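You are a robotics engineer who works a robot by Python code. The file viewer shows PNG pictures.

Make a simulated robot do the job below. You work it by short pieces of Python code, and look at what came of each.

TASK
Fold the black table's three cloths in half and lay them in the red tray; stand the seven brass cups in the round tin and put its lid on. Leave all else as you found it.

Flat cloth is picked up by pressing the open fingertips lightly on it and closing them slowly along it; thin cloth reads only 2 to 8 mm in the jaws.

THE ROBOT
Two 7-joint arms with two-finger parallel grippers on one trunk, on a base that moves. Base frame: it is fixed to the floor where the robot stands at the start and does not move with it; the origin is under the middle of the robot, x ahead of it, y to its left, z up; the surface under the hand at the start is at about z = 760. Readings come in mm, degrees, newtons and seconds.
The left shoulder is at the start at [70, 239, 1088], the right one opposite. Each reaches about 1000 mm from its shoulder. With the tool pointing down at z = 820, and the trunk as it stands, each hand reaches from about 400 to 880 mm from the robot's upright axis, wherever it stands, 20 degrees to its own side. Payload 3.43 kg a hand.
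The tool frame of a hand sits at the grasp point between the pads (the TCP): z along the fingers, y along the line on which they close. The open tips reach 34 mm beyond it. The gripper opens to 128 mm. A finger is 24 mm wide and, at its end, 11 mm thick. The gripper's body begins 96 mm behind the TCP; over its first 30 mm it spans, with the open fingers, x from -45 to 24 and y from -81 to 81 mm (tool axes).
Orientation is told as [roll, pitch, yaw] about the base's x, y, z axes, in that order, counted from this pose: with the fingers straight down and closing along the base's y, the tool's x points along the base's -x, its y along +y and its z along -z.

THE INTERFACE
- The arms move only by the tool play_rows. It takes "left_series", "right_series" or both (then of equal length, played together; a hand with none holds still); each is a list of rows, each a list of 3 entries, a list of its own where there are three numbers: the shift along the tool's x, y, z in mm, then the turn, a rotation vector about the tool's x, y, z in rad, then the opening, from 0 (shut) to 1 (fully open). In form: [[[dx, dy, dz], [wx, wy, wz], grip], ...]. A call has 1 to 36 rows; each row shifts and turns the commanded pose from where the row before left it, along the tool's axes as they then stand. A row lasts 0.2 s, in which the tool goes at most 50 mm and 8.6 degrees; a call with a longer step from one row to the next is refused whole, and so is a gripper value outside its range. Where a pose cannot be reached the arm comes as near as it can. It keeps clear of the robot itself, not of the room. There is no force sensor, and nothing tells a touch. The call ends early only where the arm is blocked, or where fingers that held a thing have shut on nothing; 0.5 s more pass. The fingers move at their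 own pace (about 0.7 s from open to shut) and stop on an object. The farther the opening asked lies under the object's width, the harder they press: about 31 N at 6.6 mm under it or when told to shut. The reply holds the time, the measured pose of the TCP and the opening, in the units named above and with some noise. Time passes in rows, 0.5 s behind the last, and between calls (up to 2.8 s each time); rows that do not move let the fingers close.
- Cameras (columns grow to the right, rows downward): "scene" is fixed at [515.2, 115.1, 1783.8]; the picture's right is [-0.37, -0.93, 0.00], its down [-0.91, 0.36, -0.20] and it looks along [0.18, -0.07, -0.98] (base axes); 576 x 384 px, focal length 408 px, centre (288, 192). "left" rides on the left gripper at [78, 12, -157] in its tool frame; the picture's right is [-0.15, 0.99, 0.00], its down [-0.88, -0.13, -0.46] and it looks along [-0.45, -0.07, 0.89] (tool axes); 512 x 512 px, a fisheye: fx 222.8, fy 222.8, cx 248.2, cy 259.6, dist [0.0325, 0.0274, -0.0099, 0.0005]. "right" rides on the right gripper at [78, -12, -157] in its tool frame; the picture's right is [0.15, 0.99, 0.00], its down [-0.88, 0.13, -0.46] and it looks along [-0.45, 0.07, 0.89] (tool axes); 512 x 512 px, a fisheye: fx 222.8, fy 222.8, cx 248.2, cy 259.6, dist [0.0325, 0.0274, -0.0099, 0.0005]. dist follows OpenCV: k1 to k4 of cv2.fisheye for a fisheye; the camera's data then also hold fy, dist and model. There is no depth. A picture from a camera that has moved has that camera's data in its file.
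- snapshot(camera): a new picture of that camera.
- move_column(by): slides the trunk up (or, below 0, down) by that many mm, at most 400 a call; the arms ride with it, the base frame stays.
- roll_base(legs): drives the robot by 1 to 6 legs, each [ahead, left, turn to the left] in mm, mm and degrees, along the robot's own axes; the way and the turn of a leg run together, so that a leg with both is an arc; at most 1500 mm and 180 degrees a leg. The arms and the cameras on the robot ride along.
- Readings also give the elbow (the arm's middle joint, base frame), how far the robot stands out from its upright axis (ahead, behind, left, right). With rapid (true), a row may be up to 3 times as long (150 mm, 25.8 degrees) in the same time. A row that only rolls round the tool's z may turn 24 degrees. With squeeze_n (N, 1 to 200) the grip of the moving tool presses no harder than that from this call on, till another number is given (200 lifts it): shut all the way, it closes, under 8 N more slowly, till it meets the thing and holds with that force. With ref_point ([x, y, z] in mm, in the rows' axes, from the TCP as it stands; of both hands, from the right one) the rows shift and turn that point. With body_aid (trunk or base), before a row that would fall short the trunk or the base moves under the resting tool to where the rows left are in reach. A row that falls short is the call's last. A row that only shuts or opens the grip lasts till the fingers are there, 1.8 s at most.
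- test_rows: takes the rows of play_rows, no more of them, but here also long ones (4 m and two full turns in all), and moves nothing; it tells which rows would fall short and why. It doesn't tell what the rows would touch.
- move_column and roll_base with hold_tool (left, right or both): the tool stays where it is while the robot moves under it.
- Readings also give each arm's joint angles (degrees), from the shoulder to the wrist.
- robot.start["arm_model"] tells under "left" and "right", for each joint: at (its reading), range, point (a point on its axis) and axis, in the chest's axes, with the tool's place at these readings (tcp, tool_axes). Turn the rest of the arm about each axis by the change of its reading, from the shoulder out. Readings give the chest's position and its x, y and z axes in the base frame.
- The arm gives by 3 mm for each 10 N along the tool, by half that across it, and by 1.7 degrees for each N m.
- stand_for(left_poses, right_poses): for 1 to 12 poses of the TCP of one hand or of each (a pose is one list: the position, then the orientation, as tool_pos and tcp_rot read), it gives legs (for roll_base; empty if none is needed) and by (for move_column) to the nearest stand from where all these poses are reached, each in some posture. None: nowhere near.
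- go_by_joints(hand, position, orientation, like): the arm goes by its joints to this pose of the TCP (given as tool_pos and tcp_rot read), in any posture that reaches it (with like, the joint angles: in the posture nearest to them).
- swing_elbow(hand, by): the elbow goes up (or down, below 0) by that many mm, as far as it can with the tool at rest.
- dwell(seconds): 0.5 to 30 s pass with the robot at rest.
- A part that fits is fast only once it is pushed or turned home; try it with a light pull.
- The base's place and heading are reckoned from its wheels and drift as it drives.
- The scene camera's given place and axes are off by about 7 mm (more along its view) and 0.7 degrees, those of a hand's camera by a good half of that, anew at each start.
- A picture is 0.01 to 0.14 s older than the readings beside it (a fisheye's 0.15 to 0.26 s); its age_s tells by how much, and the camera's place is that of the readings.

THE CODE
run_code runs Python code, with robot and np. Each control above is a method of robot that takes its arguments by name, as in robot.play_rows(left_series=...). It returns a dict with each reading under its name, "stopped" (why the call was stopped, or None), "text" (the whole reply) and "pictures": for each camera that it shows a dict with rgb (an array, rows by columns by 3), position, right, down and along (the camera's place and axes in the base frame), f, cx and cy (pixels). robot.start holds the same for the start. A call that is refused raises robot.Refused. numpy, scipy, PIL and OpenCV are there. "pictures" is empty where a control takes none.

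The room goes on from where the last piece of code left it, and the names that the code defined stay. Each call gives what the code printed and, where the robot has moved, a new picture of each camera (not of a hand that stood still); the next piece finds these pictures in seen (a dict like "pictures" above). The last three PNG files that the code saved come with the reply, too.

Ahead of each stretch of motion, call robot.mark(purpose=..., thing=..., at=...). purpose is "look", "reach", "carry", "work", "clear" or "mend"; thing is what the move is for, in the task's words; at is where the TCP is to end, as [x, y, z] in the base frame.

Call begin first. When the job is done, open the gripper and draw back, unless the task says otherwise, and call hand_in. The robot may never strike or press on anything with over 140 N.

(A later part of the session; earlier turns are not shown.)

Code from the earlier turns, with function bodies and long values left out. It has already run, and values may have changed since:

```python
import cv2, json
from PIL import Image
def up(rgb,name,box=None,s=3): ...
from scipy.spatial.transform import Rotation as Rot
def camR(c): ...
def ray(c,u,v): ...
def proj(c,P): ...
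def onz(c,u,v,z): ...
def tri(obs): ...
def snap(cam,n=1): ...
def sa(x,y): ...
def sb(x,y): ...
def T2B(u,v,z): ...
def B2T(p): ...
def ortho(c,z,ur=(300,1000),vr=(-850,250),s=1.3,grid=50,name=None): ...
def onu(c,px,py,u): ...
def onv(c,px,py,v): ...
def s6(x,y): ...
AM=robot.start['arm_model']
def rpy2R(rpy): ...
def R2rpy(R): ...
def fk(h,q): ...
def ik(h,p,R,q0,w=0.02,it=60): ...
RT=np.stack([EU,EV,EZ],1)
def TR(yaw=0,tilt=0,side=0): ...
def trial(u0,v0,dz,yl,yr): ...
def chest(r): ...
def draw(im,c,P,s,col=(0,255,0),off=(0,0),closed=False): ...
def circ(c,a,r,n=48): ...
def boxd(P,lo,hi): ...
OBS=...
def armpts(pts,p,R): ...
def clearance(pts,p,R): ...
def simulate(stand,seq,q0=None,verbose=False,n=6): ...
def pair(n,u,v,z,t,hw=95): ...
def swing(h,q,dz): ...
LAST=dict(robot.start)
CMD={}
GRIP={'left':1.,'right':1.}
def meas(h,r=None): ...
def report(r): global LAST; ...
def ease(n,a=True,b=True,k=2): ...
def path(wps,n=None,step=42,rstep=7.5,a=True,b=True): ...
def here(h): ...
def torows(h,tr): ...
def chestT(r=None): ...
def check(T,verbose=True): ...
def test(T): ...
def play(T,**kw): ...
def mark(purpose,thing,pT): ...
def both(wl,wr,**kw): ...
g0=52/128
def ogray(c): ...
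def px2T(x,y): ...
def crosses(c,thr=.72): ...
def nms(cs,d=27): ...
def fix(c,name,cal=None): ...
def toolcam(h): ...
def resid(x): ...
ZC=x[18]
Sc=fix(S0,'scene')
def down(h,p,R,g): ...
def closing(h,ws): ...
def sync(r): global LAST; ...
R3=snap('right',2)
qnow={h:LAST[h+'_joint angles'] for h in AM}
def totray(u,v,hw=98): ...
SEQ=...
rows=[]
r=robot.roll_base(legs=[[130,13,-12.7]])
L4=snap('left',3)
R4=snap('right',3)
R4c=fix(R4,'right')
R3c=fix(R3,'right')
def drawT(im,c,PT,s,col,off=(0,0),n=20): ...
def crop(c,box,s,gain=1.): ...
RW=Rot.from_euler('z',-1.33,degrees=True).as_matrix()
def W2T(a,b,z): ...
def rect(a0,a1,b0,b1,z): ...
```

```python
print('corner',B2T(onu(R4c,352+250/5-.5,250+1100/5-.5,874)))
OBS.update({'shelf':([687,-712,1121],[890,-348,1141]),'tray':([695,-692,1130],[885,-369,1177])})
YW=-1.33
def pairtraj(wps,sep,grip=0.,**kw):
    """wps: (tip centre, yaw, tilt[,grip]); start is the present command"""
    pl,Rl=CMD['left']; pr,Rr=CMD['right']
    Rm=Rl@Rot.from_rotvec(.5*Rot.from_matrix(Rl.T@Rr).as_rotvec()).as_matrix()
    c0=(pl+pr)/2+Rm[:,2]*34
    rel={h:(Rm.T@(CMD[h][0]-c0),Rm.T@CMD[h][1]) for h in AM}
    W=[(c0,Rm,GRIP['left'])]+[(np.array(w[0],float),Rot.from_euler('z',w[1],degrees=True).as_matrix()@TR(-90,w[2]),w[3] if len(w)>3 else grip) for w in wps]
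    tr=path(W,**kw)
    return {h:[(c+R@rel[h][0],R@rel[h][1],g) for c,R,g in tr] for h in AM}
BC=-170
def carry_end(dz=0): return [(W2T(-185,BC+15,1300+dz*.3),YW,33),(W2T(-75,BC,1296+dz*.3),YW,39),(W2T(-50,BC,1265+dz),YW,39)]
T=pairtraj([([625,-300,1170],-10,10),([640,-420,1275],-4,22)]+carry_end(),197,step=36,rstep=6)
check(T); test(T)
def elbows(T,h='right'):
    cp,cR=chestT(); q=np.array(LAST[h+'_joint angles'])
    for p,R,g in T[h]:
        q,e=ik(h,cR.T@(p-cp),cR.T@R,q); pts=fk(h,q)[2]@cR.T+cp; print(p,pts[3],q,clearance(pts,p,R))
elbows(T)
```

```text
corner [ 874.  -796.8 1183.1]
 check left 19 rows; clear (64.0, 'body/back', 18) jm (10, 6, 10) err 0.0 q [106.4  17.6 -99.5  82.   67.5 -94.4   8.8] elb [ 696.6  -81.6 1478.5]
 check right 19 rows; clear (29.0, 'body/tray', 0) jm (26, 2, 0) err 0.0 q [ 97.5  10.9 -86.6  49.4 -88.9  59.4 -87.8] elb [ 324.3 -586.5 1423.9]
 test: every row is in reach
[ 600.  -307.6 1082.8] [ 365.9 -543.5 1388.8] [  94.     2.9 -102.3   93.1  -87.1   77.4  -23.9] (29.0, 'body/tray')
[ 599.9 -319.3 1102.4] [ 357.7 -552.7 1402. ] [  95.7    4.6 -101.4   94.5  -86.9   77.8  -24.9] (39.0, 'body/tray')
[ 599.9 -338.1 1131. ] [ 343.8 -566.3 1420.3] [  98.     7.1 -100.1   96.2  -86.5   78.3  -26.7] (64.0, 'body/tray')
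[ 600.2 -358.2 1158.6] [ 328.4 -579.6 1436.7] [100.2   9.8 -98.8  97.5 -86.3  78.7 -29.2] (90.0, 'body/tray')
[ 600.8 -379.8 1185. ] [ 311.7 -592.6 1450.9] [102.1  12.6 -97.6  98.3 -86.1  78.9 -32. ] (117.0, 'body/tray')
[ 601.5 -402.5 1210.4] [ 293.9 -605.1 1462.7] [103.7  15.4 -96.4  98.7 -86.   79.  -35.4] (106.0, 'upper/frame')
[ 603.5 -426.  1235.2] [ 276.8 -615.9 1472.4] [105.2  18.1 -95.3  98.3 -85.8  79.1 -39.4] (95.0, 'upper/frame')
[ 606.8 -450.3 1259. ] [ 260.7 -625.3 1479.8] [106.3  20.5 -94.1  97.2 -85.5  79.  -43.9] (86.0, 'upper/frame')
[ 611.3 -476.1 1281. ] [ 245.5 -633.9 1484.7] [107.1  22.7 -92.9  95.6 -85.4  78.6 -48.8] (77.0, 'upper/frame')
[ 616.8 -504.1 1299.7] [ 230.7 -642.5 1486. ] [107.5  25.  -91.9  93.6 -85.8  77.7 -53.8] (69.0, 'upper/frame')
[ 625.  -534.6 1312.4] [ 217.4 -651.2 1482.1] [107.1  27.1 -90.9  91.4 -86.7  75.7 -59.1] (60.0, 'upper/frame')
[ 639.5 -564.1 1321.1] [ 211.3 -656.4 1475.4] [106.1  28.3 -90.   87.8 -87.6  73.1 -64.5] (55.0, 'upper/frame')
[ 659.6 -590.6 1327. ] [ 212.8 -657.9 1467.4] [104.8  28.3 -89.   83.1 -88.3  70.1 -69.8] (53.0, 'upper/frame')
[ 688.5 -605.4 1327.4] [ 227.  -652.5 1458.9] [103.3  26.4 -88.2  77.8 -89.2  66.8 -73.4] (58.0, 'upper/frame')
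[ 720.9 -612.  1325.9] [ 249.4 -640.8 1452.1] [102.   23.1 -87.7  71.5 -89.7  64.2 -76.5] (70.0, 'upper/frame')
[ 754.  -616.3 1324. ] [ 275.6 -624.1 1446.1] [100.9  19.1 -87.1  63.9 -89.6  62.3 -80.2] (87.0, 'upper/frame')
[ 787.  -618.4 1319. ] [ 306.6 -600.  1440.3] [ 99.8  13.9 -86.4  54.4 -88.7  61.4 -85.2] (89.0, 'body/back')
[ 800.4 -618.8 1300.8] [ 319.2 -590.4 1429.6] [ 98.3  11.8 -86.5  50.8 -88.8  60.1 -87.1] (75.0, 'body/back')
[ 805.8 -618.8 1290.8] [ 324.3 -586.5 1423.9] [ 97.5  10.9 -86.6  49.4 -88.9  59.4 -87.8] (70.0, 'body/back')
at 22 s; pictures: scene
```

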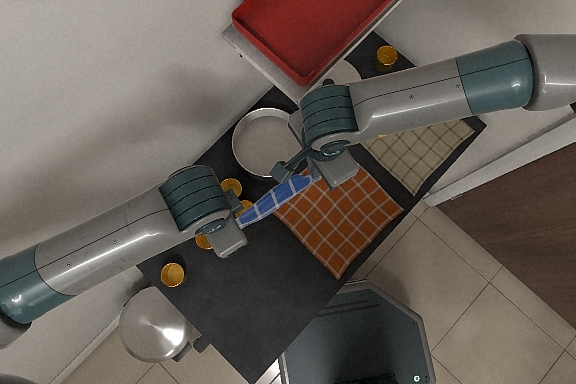

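```python
mark('carry','blue cloth',T['right'][-1][0]); r=play(T)
L5=snap('left',3);R5=snap('right',3);S5=snap('scene',3)
def trayview(c,box,s,nm,gain=1.3):
    im=crop(c,box,s,gain)
    drawT(im,c,rect(-8,-180,-22,-338,1176),s,(255,255,0),box[:2]); drawT(im,c,rect(-10,-178,-24,-336,1143),s,(0,255,255),box[:2])
    Image.fromarray(im).save(nm)
trayview(fix(L5,'left'),(100,100,400,350),4,'a.png'); trayview(fix(R5,'right'),(100,0,400,350),4,'b.png'); up(S5['rgb'],'c.png',(160,0,460,160),4)
```

```text
t 26.7 stopped None
left p [ 809.5 -420.6 1293.6] dcmd [-2.1  1.2  1.5] drot [ 0.1 -0.1  0.1] w 2.4 q [ 111.1   17.1 -106.2   83.4   72.4  -90.4   11.4] elb [ 685.1  -77.3 1508. ]
right p [ 804.5 -618.  1292. ] dcmd [-1.3  0.8  1.2] drot [-0.1 -0.1 -0.1] w 3.0 q [ 97.7  11.8 -86.2  51.8 -90.3  59.8 -85.9] elb [ 316.6 -589.8 1426. ]
at 28 s; pictures: scene, right, left, a.png, b.png, c.png
```

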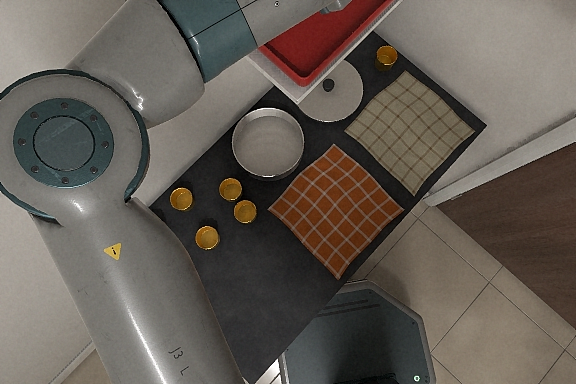

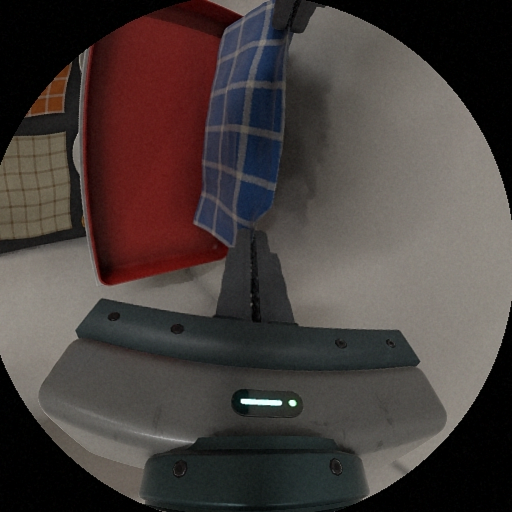

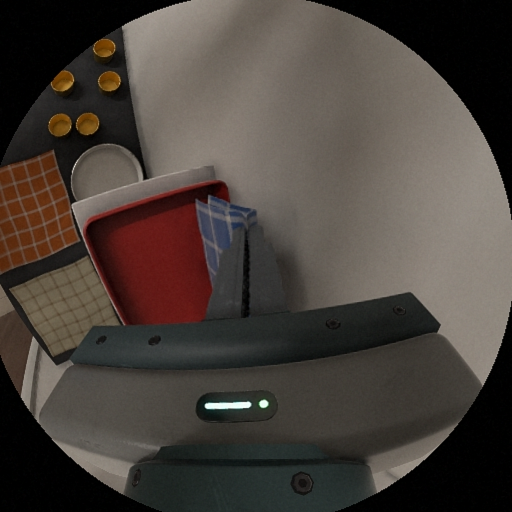

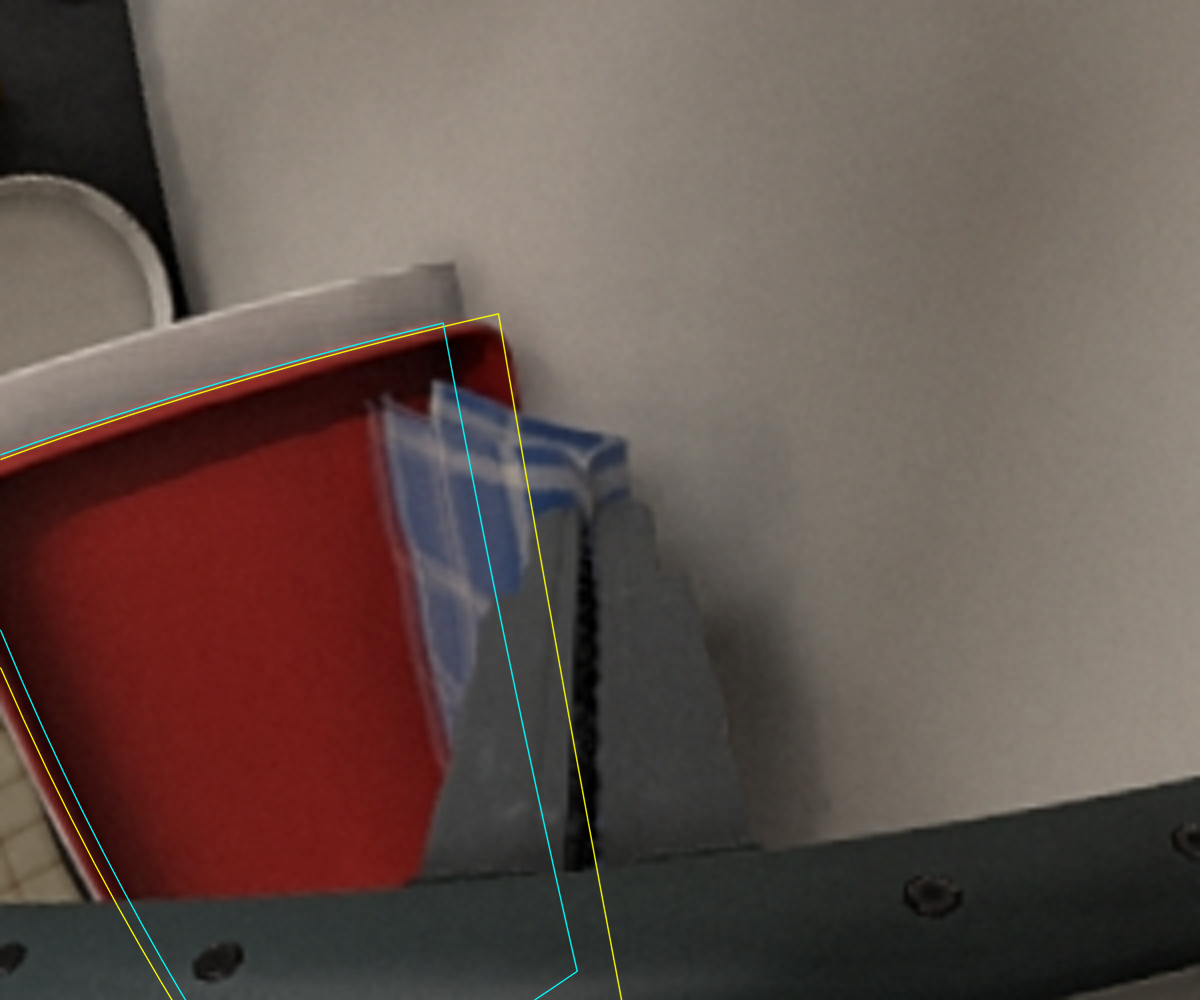

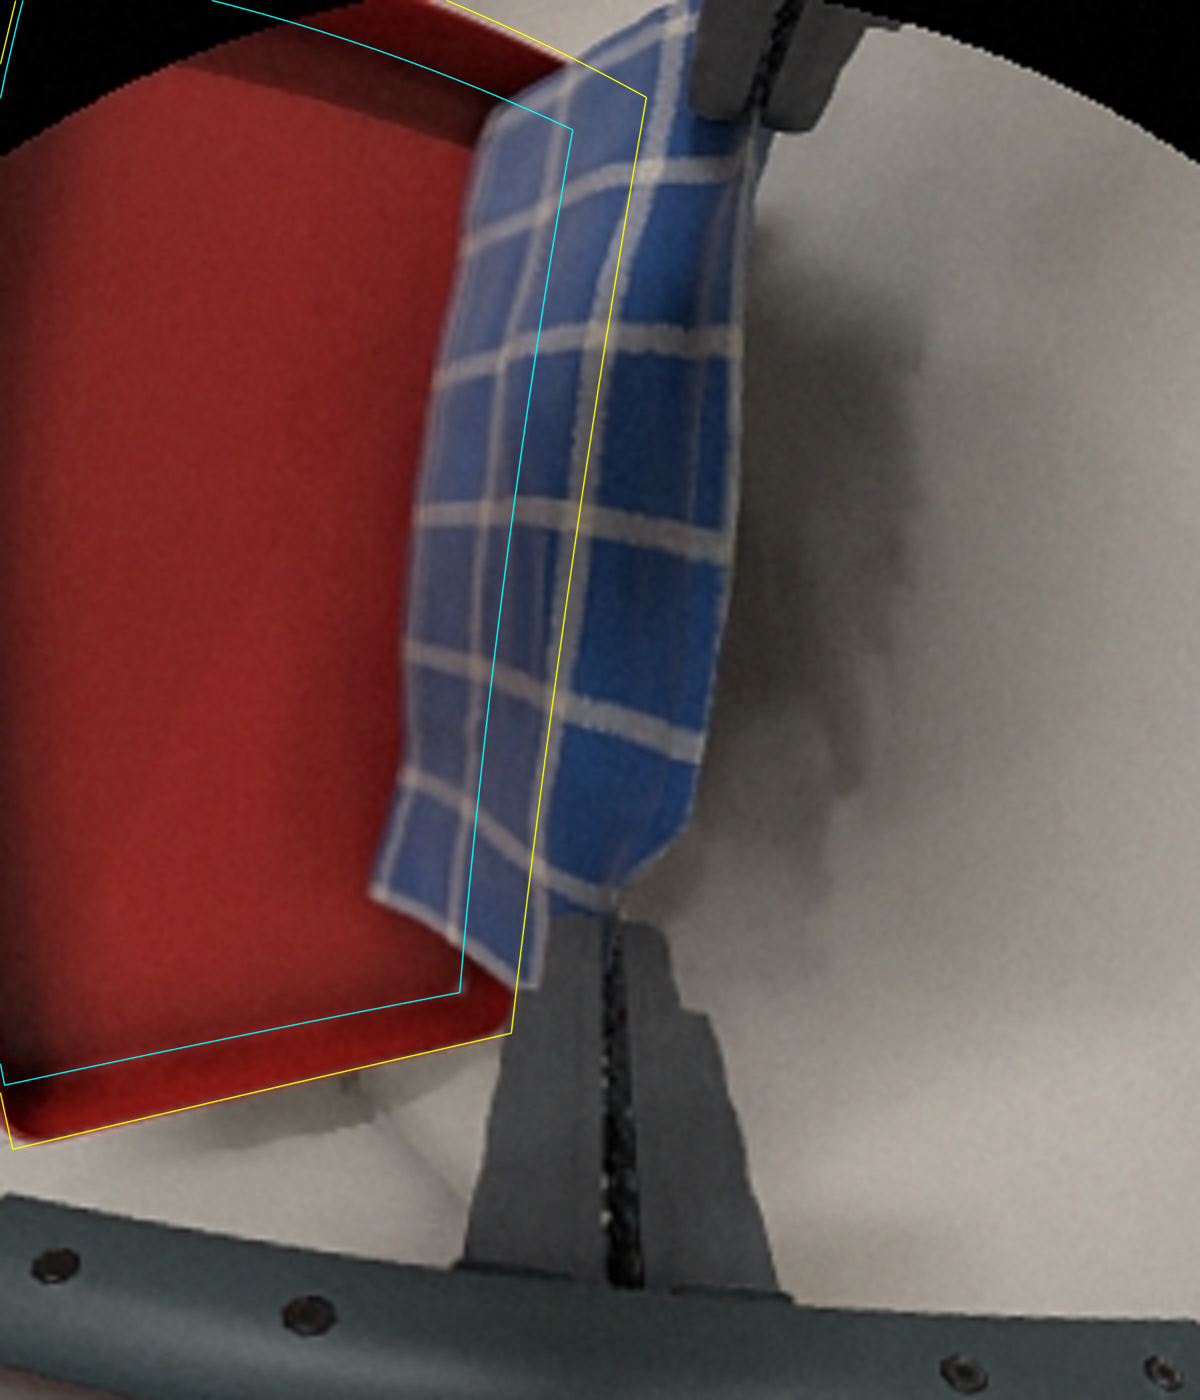

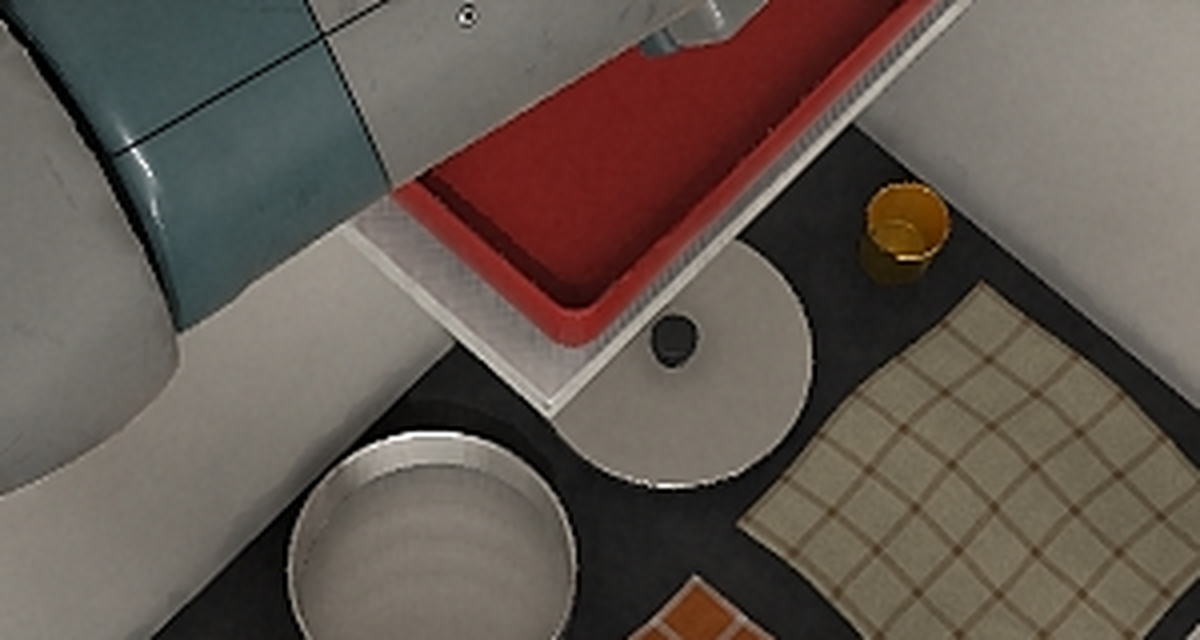

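```python
def T2W(p): 
    q=RW.T@(np.array(p,float)-[884,-352,0]); return q
L5=snap('left',2);R5=snap('right',2)
L5c=fix(L5,'left');R5c=fix(R5,'right')
p,e=tri([(L5c,100+380/4-.5,100+399/4-.5),(R5c,100+493/4-.5,108/4-.5)]); print(T2W(B2T(p)),e)
z=p[2]
print('far layer',T2W(B2T(onz(L5c,100+433/4-.5,100+381/4-.5,z+4))),'right corner',T2W(B2T(onz(R5c,100+371/4-.5,893/4-.5,z))),T2W(B2T(onz(R5c,100+415/4-.5,515/4-.5,z))))
for h in AM: print(T2W(meas(h)[0]+meas(h)[1][:,2]*34))
trayview(L5c,(170,170,290,290),8,'a.png')
```

```text
[ -49.2  -40.5 1162.3] [array([-1. ,  0.1]), array([1.1, 0.3])]
far layer [ -30.3  -39.2 1166.3] right corner [ -59.8 -283.6 1162.3] [ -55.8 -168.  1162.3]
[ -51.4  -70.2 1267.3]
[ -51.9 -267.9 1265.6]
at 28 s; pictures: a.png
```

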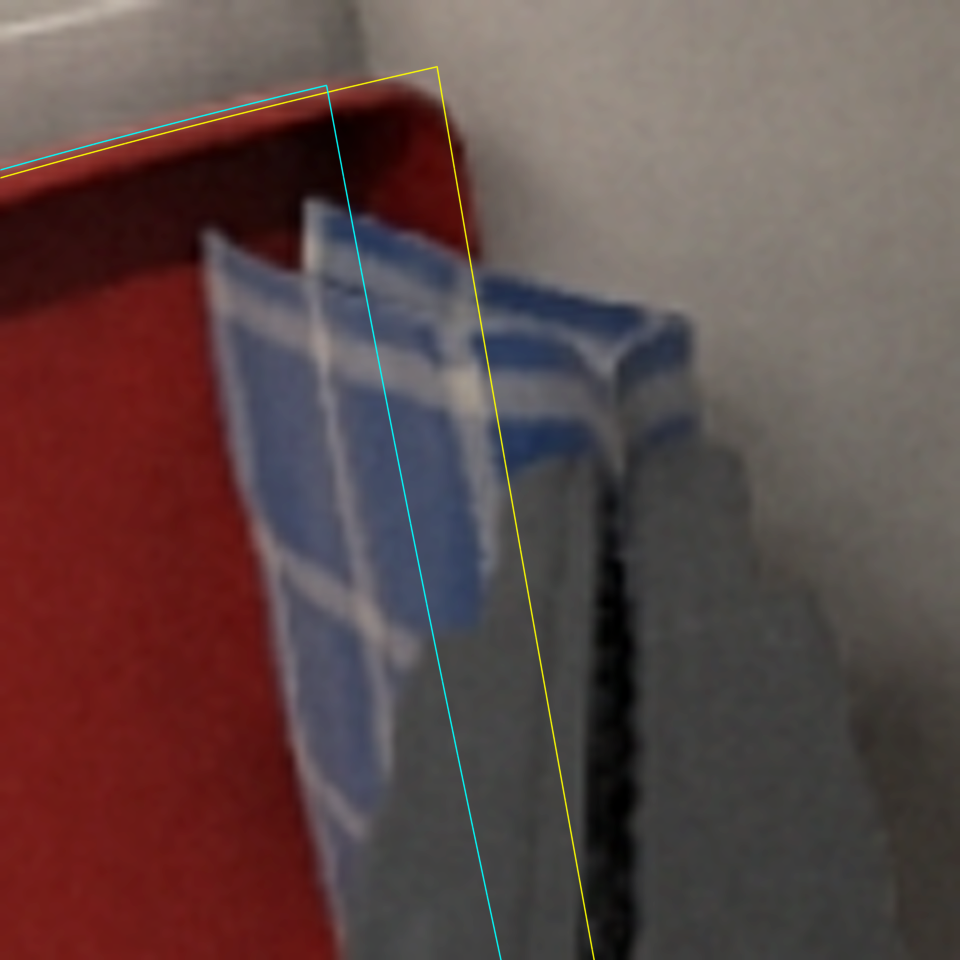

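```python
def laywps(dz=0,da=0):
    return [(W2T(a+da,BC,z+dz),YW,t) for a,z,t in ((-30,1253,39),(-41,1244,38),(-60,1235,36),(-82,1218,33),(-102,1198,29),(-122,1178,25),(-140,1160,22))]
T=pairtraj(laywps(),197,step=15,rstep=4)
check(T)
mark('carry','blue cloth',T['right'][-1][0]); r=play(T)
L6=snap('left',2);R6=snap('right',2)
trayview(fix(L6,'left'),(130,90,430,340),4,'a.png'); trayview(fix(R6,'right'),(130,0,450,350),4,'b.png')
```

```text
check left 14 rows; clear (46.0, 'body/back', 2) jm (26, 6, 0) err 0.0 q [ 102.7   17.6 -102.7   87.    81.2  -87.8   16.1] elb [ 700.4  -86.8 1450.6]
 check right 14 rows; clear (52.0, 'body/back', 2) jm (30, 2, 2) err 0.0 q [ 94.4  15.8 -91.5  59.5 -88.9  70.1 -82.9] elb [ 298.1 -614.4 1396.9]
t 31.7 stopped None
left p [ 728.7 -419.5 1192.9] dcmd [-1.7  0.4  0.9] drot [-0.1 -0.1  0.1] w 2.4 q [ 102.9   17.8 -102.1   88.4   80.9  -88.5   17.1] elb [ 699.   -82.8 1453. ]
right p [ 723.3 -616.3 1191.5] dcmd [-1.1  0.6  0.4] drot [0.1 0.1 0. ] w 3.0 q [ 94.7  16.6 -91.3  61.4 -89.4  70.3 -81.6] elb [ 292.1 -615.8 1400. ]
at 32 s; pictures: scene, right, left, a.png, b.png
```

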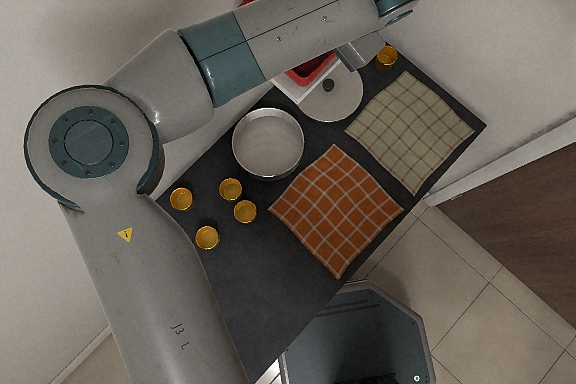

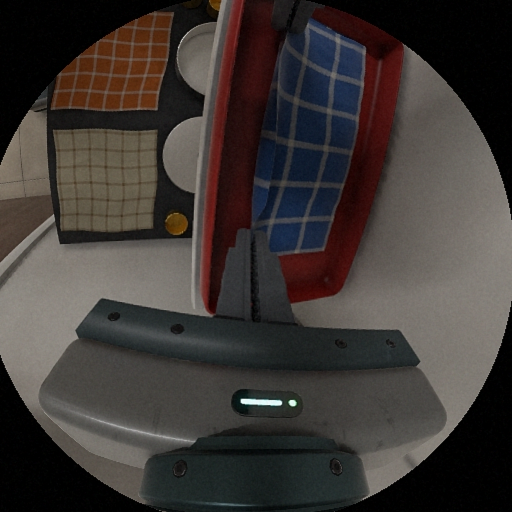

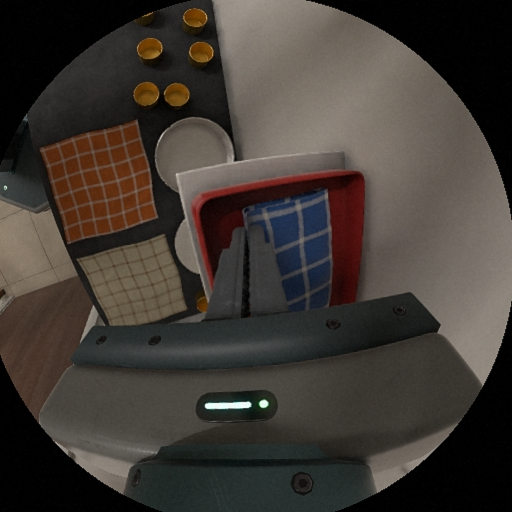

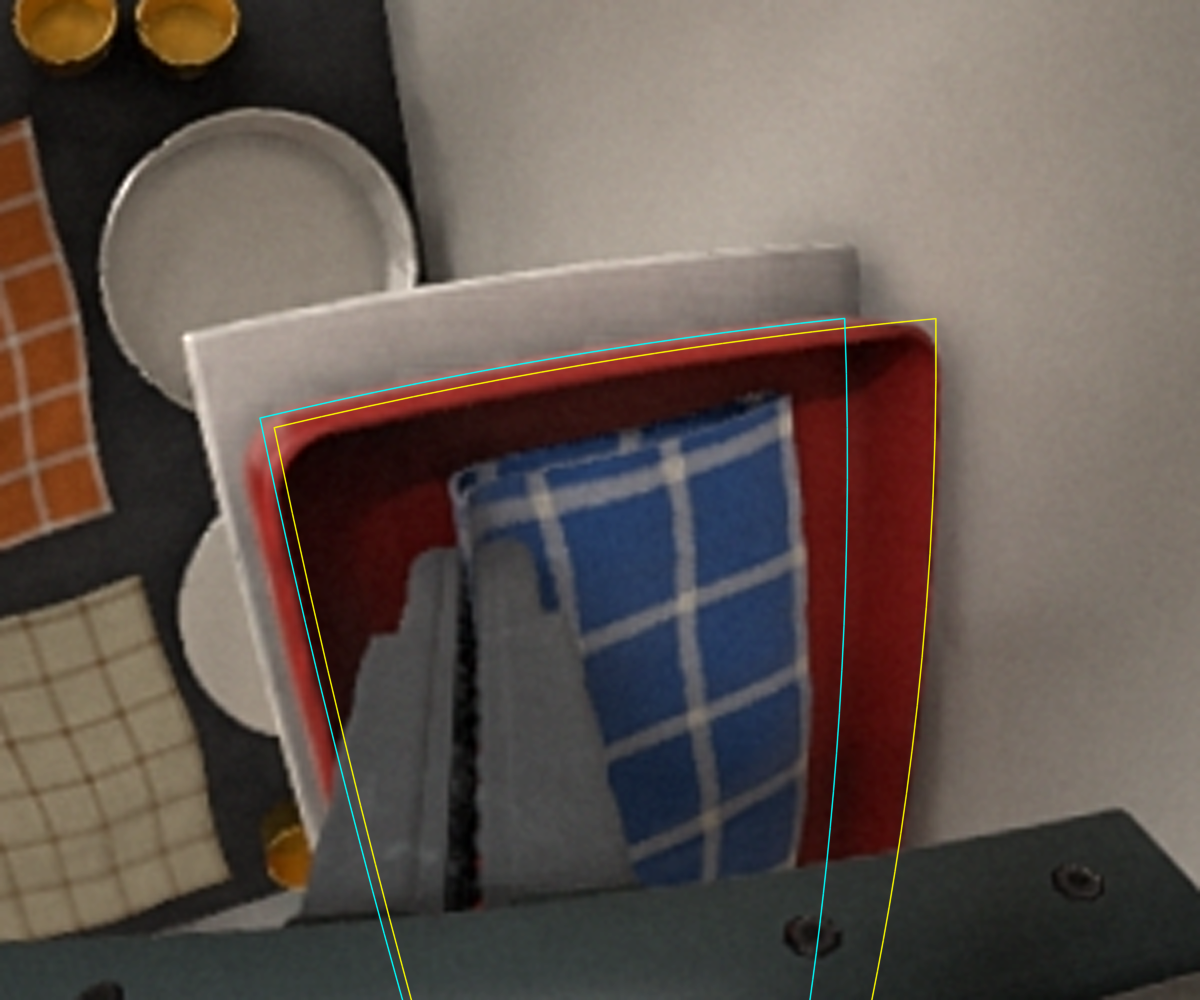

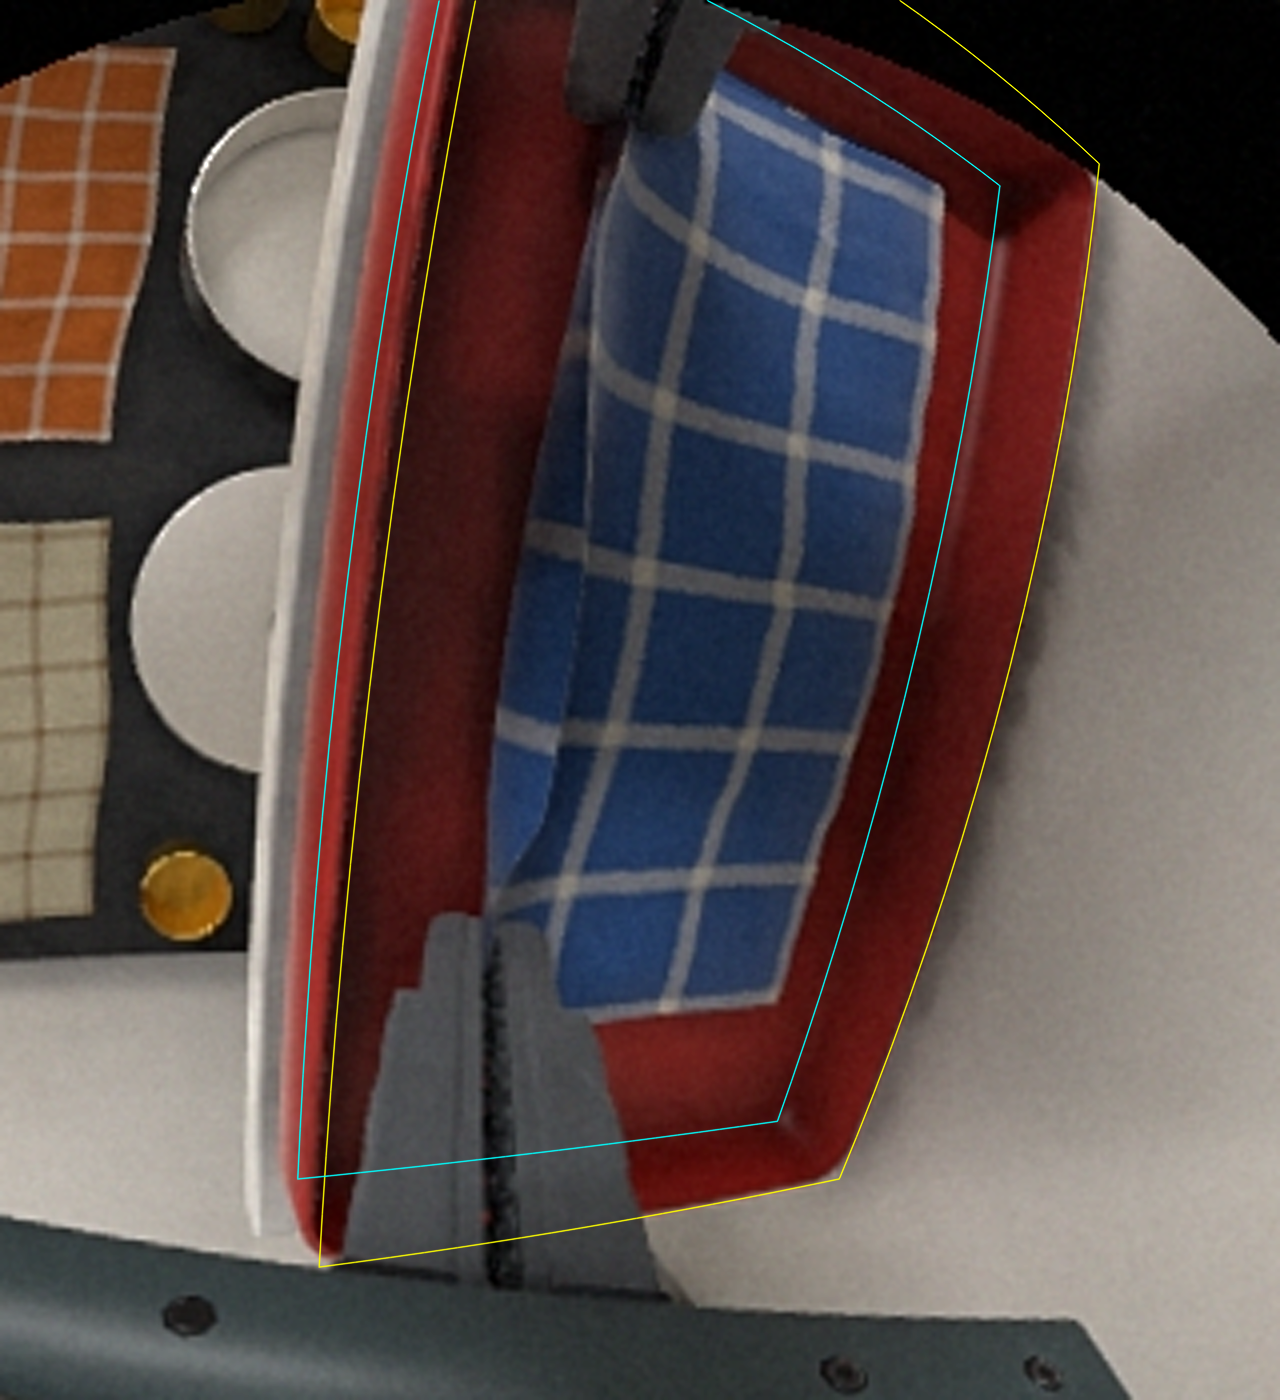

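```python
def release_traj(dz=0):
    T1=pairtraj([(W2T(-150,BC,1190+dz),YW,22,22/128),(W2T(-185,BC+10,1240+dz*.5),YW,20,40/128)],197,step=30,b=True)
    T={h:[(CMD[h][0],CMD[h][1],18/128)]+[(p,R,max(g,18/128)) for p,R,g in T1[h]] for h in AM}
    return T
T=release_traj(); check(T)
mark('clear','blue cloth',T['right'][-1][0]); r=play(T)
L7=snap('left',2);R7=snap('right',2)
trayview(fix(L7,'left'),(130,90,430,340),4,'a.png'); trayview(fix(R7,'right'),(130,0,450,350),4,'b.png')
ortho(fix(R7,'right'),1148,ur=(680,900),vr=(-710,-350),s=3.5,grid=20,name='c.png')
```

```text
check left 7 rows; clear (104.0, 'body/tray', 0) jm (21, 6, 5) err 0.0 q [108.7  17.7 -97.7  90.8  88.7 -94.3  18.1] elb [ 691.1  -79.4 1496. ]
 check right 7 rows; clear (80.0, 'upper/frame', 6) jm (37, 6, 6) err 0.0 q [101.1  20.3 -89.9  68.2 -85.8  77.9 -78.3] elb [ 266.5 -631.4 1444.9]
t 34.1 stopped None
left p [ 685.2 -408.1 1273.2] dcmd [-1.6  0.8  0.8] drot [-0.1 -0.1 -0.1] w 39.3 q [109.2  17.9 -97.6  92.   88.9 -94.4  19. ] elb [ 689.5  -75.  1500. ]
right p [ 678.6 -604.8 1272. ] dcmd [-2.1  1.1  0.5] drot [-0.1 -0.1 -0.1] w 39.6 q [102.   21.2 -91.   70.3 -85.2  77.1 -77. ] elb [ 258.9 -632.1 1452. ]
at 34 s; pictures: scene, right, left, a.png, b.png, c.png
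```

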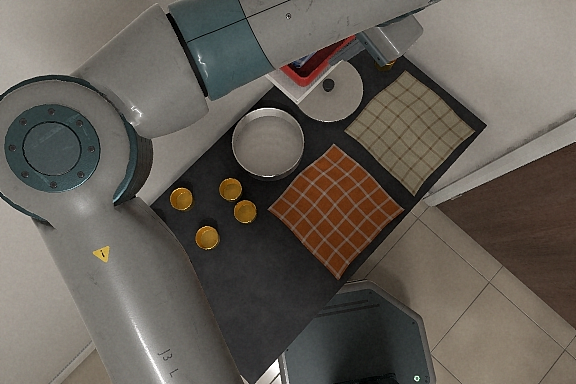

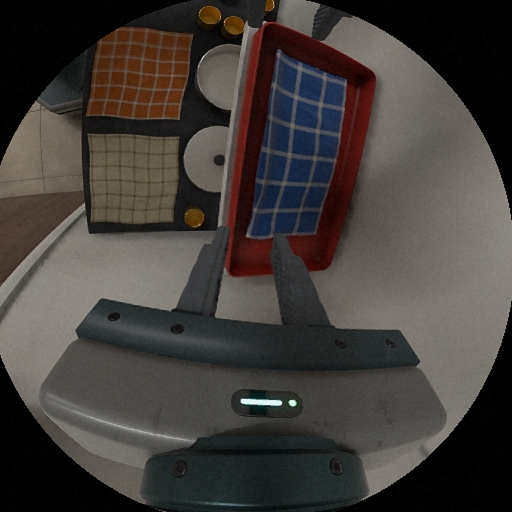

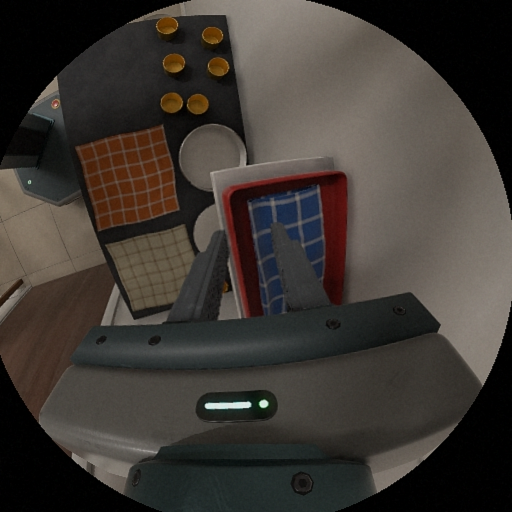

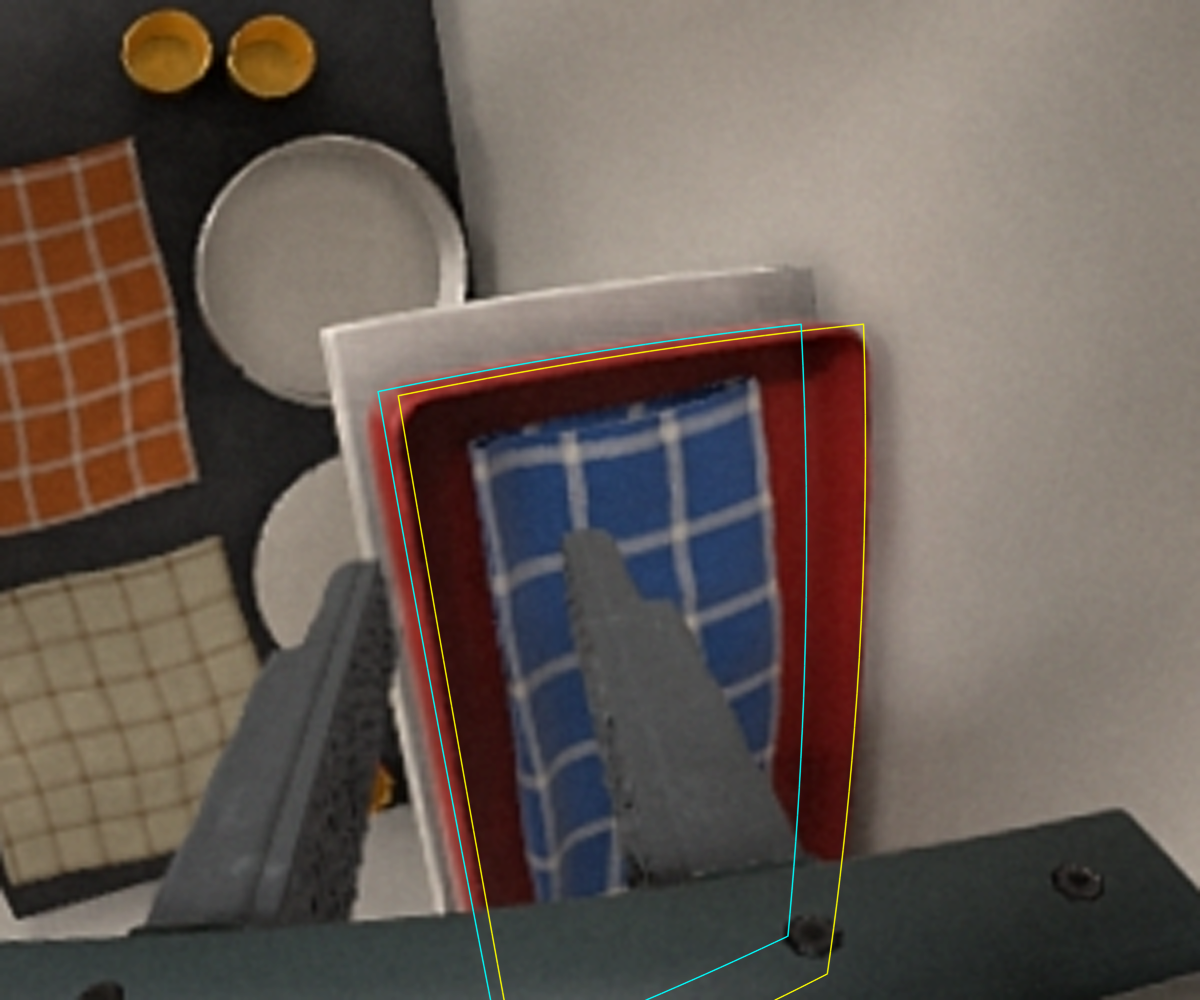

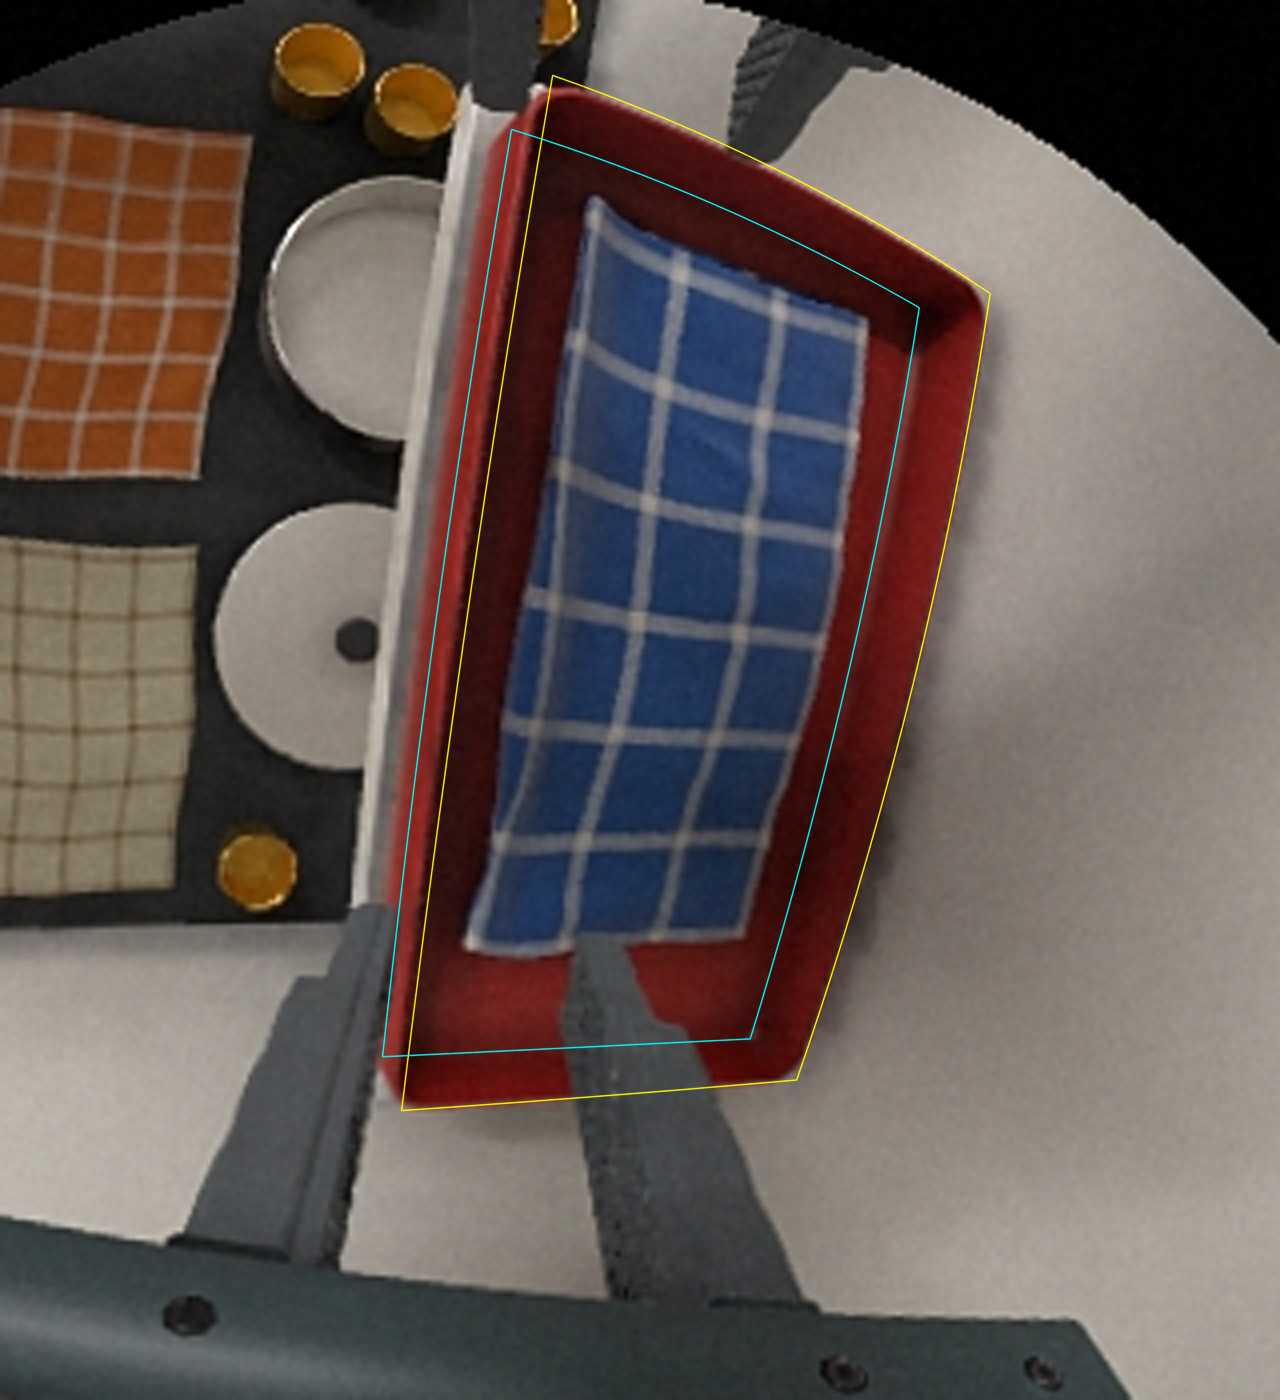

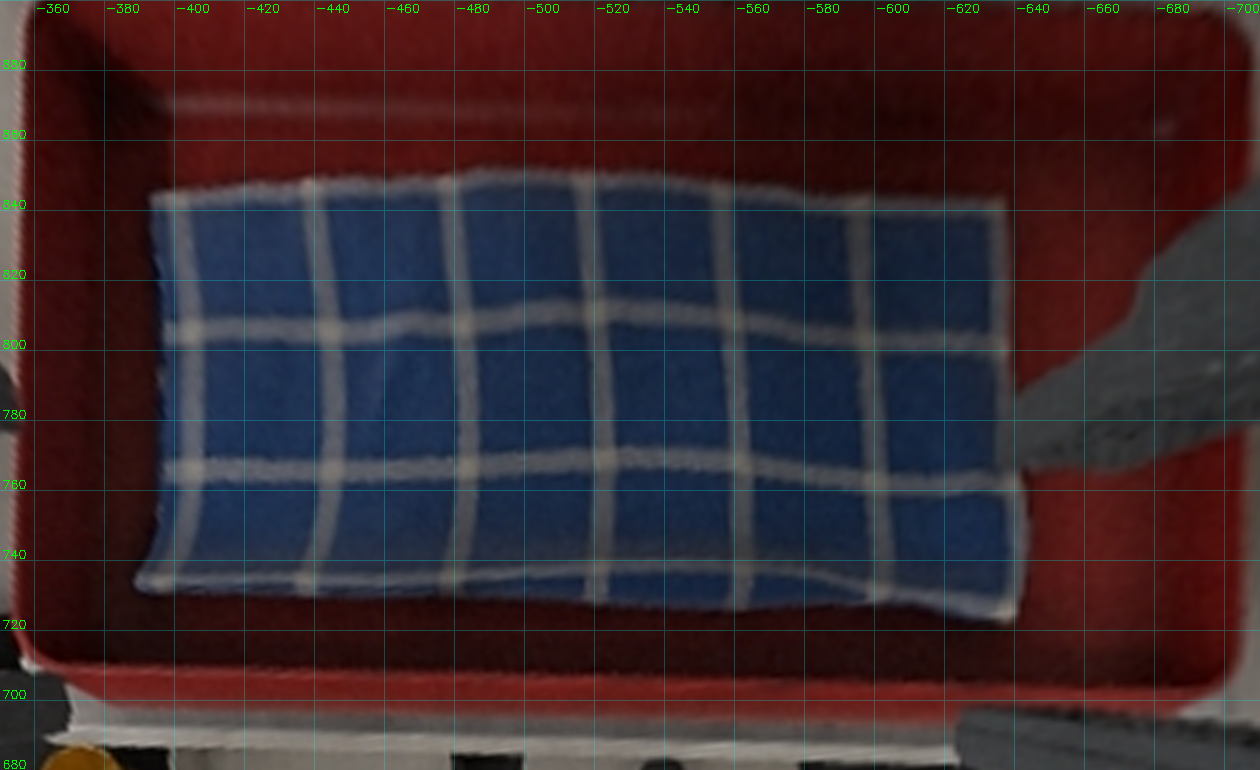

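```python
L7c=fix(L7,'left');R7c=fix(R7,'right')
for a,b in (((477,443),(596,200)),((755,378),(868,318))):
    p,e=tri([(L7c,130+a[0]/4-.5,90+a[1]/4-.5),(R7c,130+b[0]/4-.5,b[1]/4-.5)]); print(T2W(B2T(p)),e)
T=pairtraj([([600,-450,1220],-1.5,12,g0),([550,-370,1050],-2,3,g0),([529,-329.5,846],-2.5,0,g0)],197,step=44)
check(T)
if 'every row' in test(T):
    mark('reach','orange cloth',T['right'][-1][0]); r=play(T)
    L8=snap('left',3);R8=snap('right',3)
    ortho(fix(R8,'right'),ZC,ur=(380,700),vr=(-490,-150),s=3,grid=20,name='b.png')
    ortho(fix(L8,'left'),ZC,ur=(380,700),vr=(-400,-150),s=3,grid=20,name='c.png')
```

```text
[-152.3  -44.8 1154.8] [array([-0.3,  0. ]), array([0.3, 0.1])]
[ -38.   -41.3 1147.8] [array([-0.3, -0. ]), array([0.3, 0.1])]
 check left 14 rows; clear (75.0, 'body/shelf', 8) jm (20, 4, 7) err 0.0 q [  73.2   31.2 -112.7  117.3   61.2  -70.3   39.9] elb [ 723.    18.6 1244.6]
 check right 14 rows; clear (54.0, 'upper/frame', 3) jm (32, 6, 3) err 0.0 q [  76.3   17.1 -110.4   92.6 -105.4   66.9  -44.7] elb [ 278.1 -613.3 1256. ]
 test: every row is in reach
t 37.7 stopped None
left p [ 533.  -230.3  880.7] dcmd [-1.1  0.8  0.6] drot [ 0.1 -0.1  0.1] w 50.4 q [  73.5   31.  -112.8  118.1   60.9  -70.8   41. ] elb [ 722.    19.2 1245. ]
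right p [ 522.6 -426.4  880.3] dcmd [-1.2  1.5  0.4] drot [-0.1 -0.1 -0. ] w 50.7 q [  76.    17.6 -109.7   93.8 -106.3   67.6  -43.9] elb [ 273.3 -613.5 1255. ]
at 38 s; pictures: scene, right, left, b.png, c.png
```

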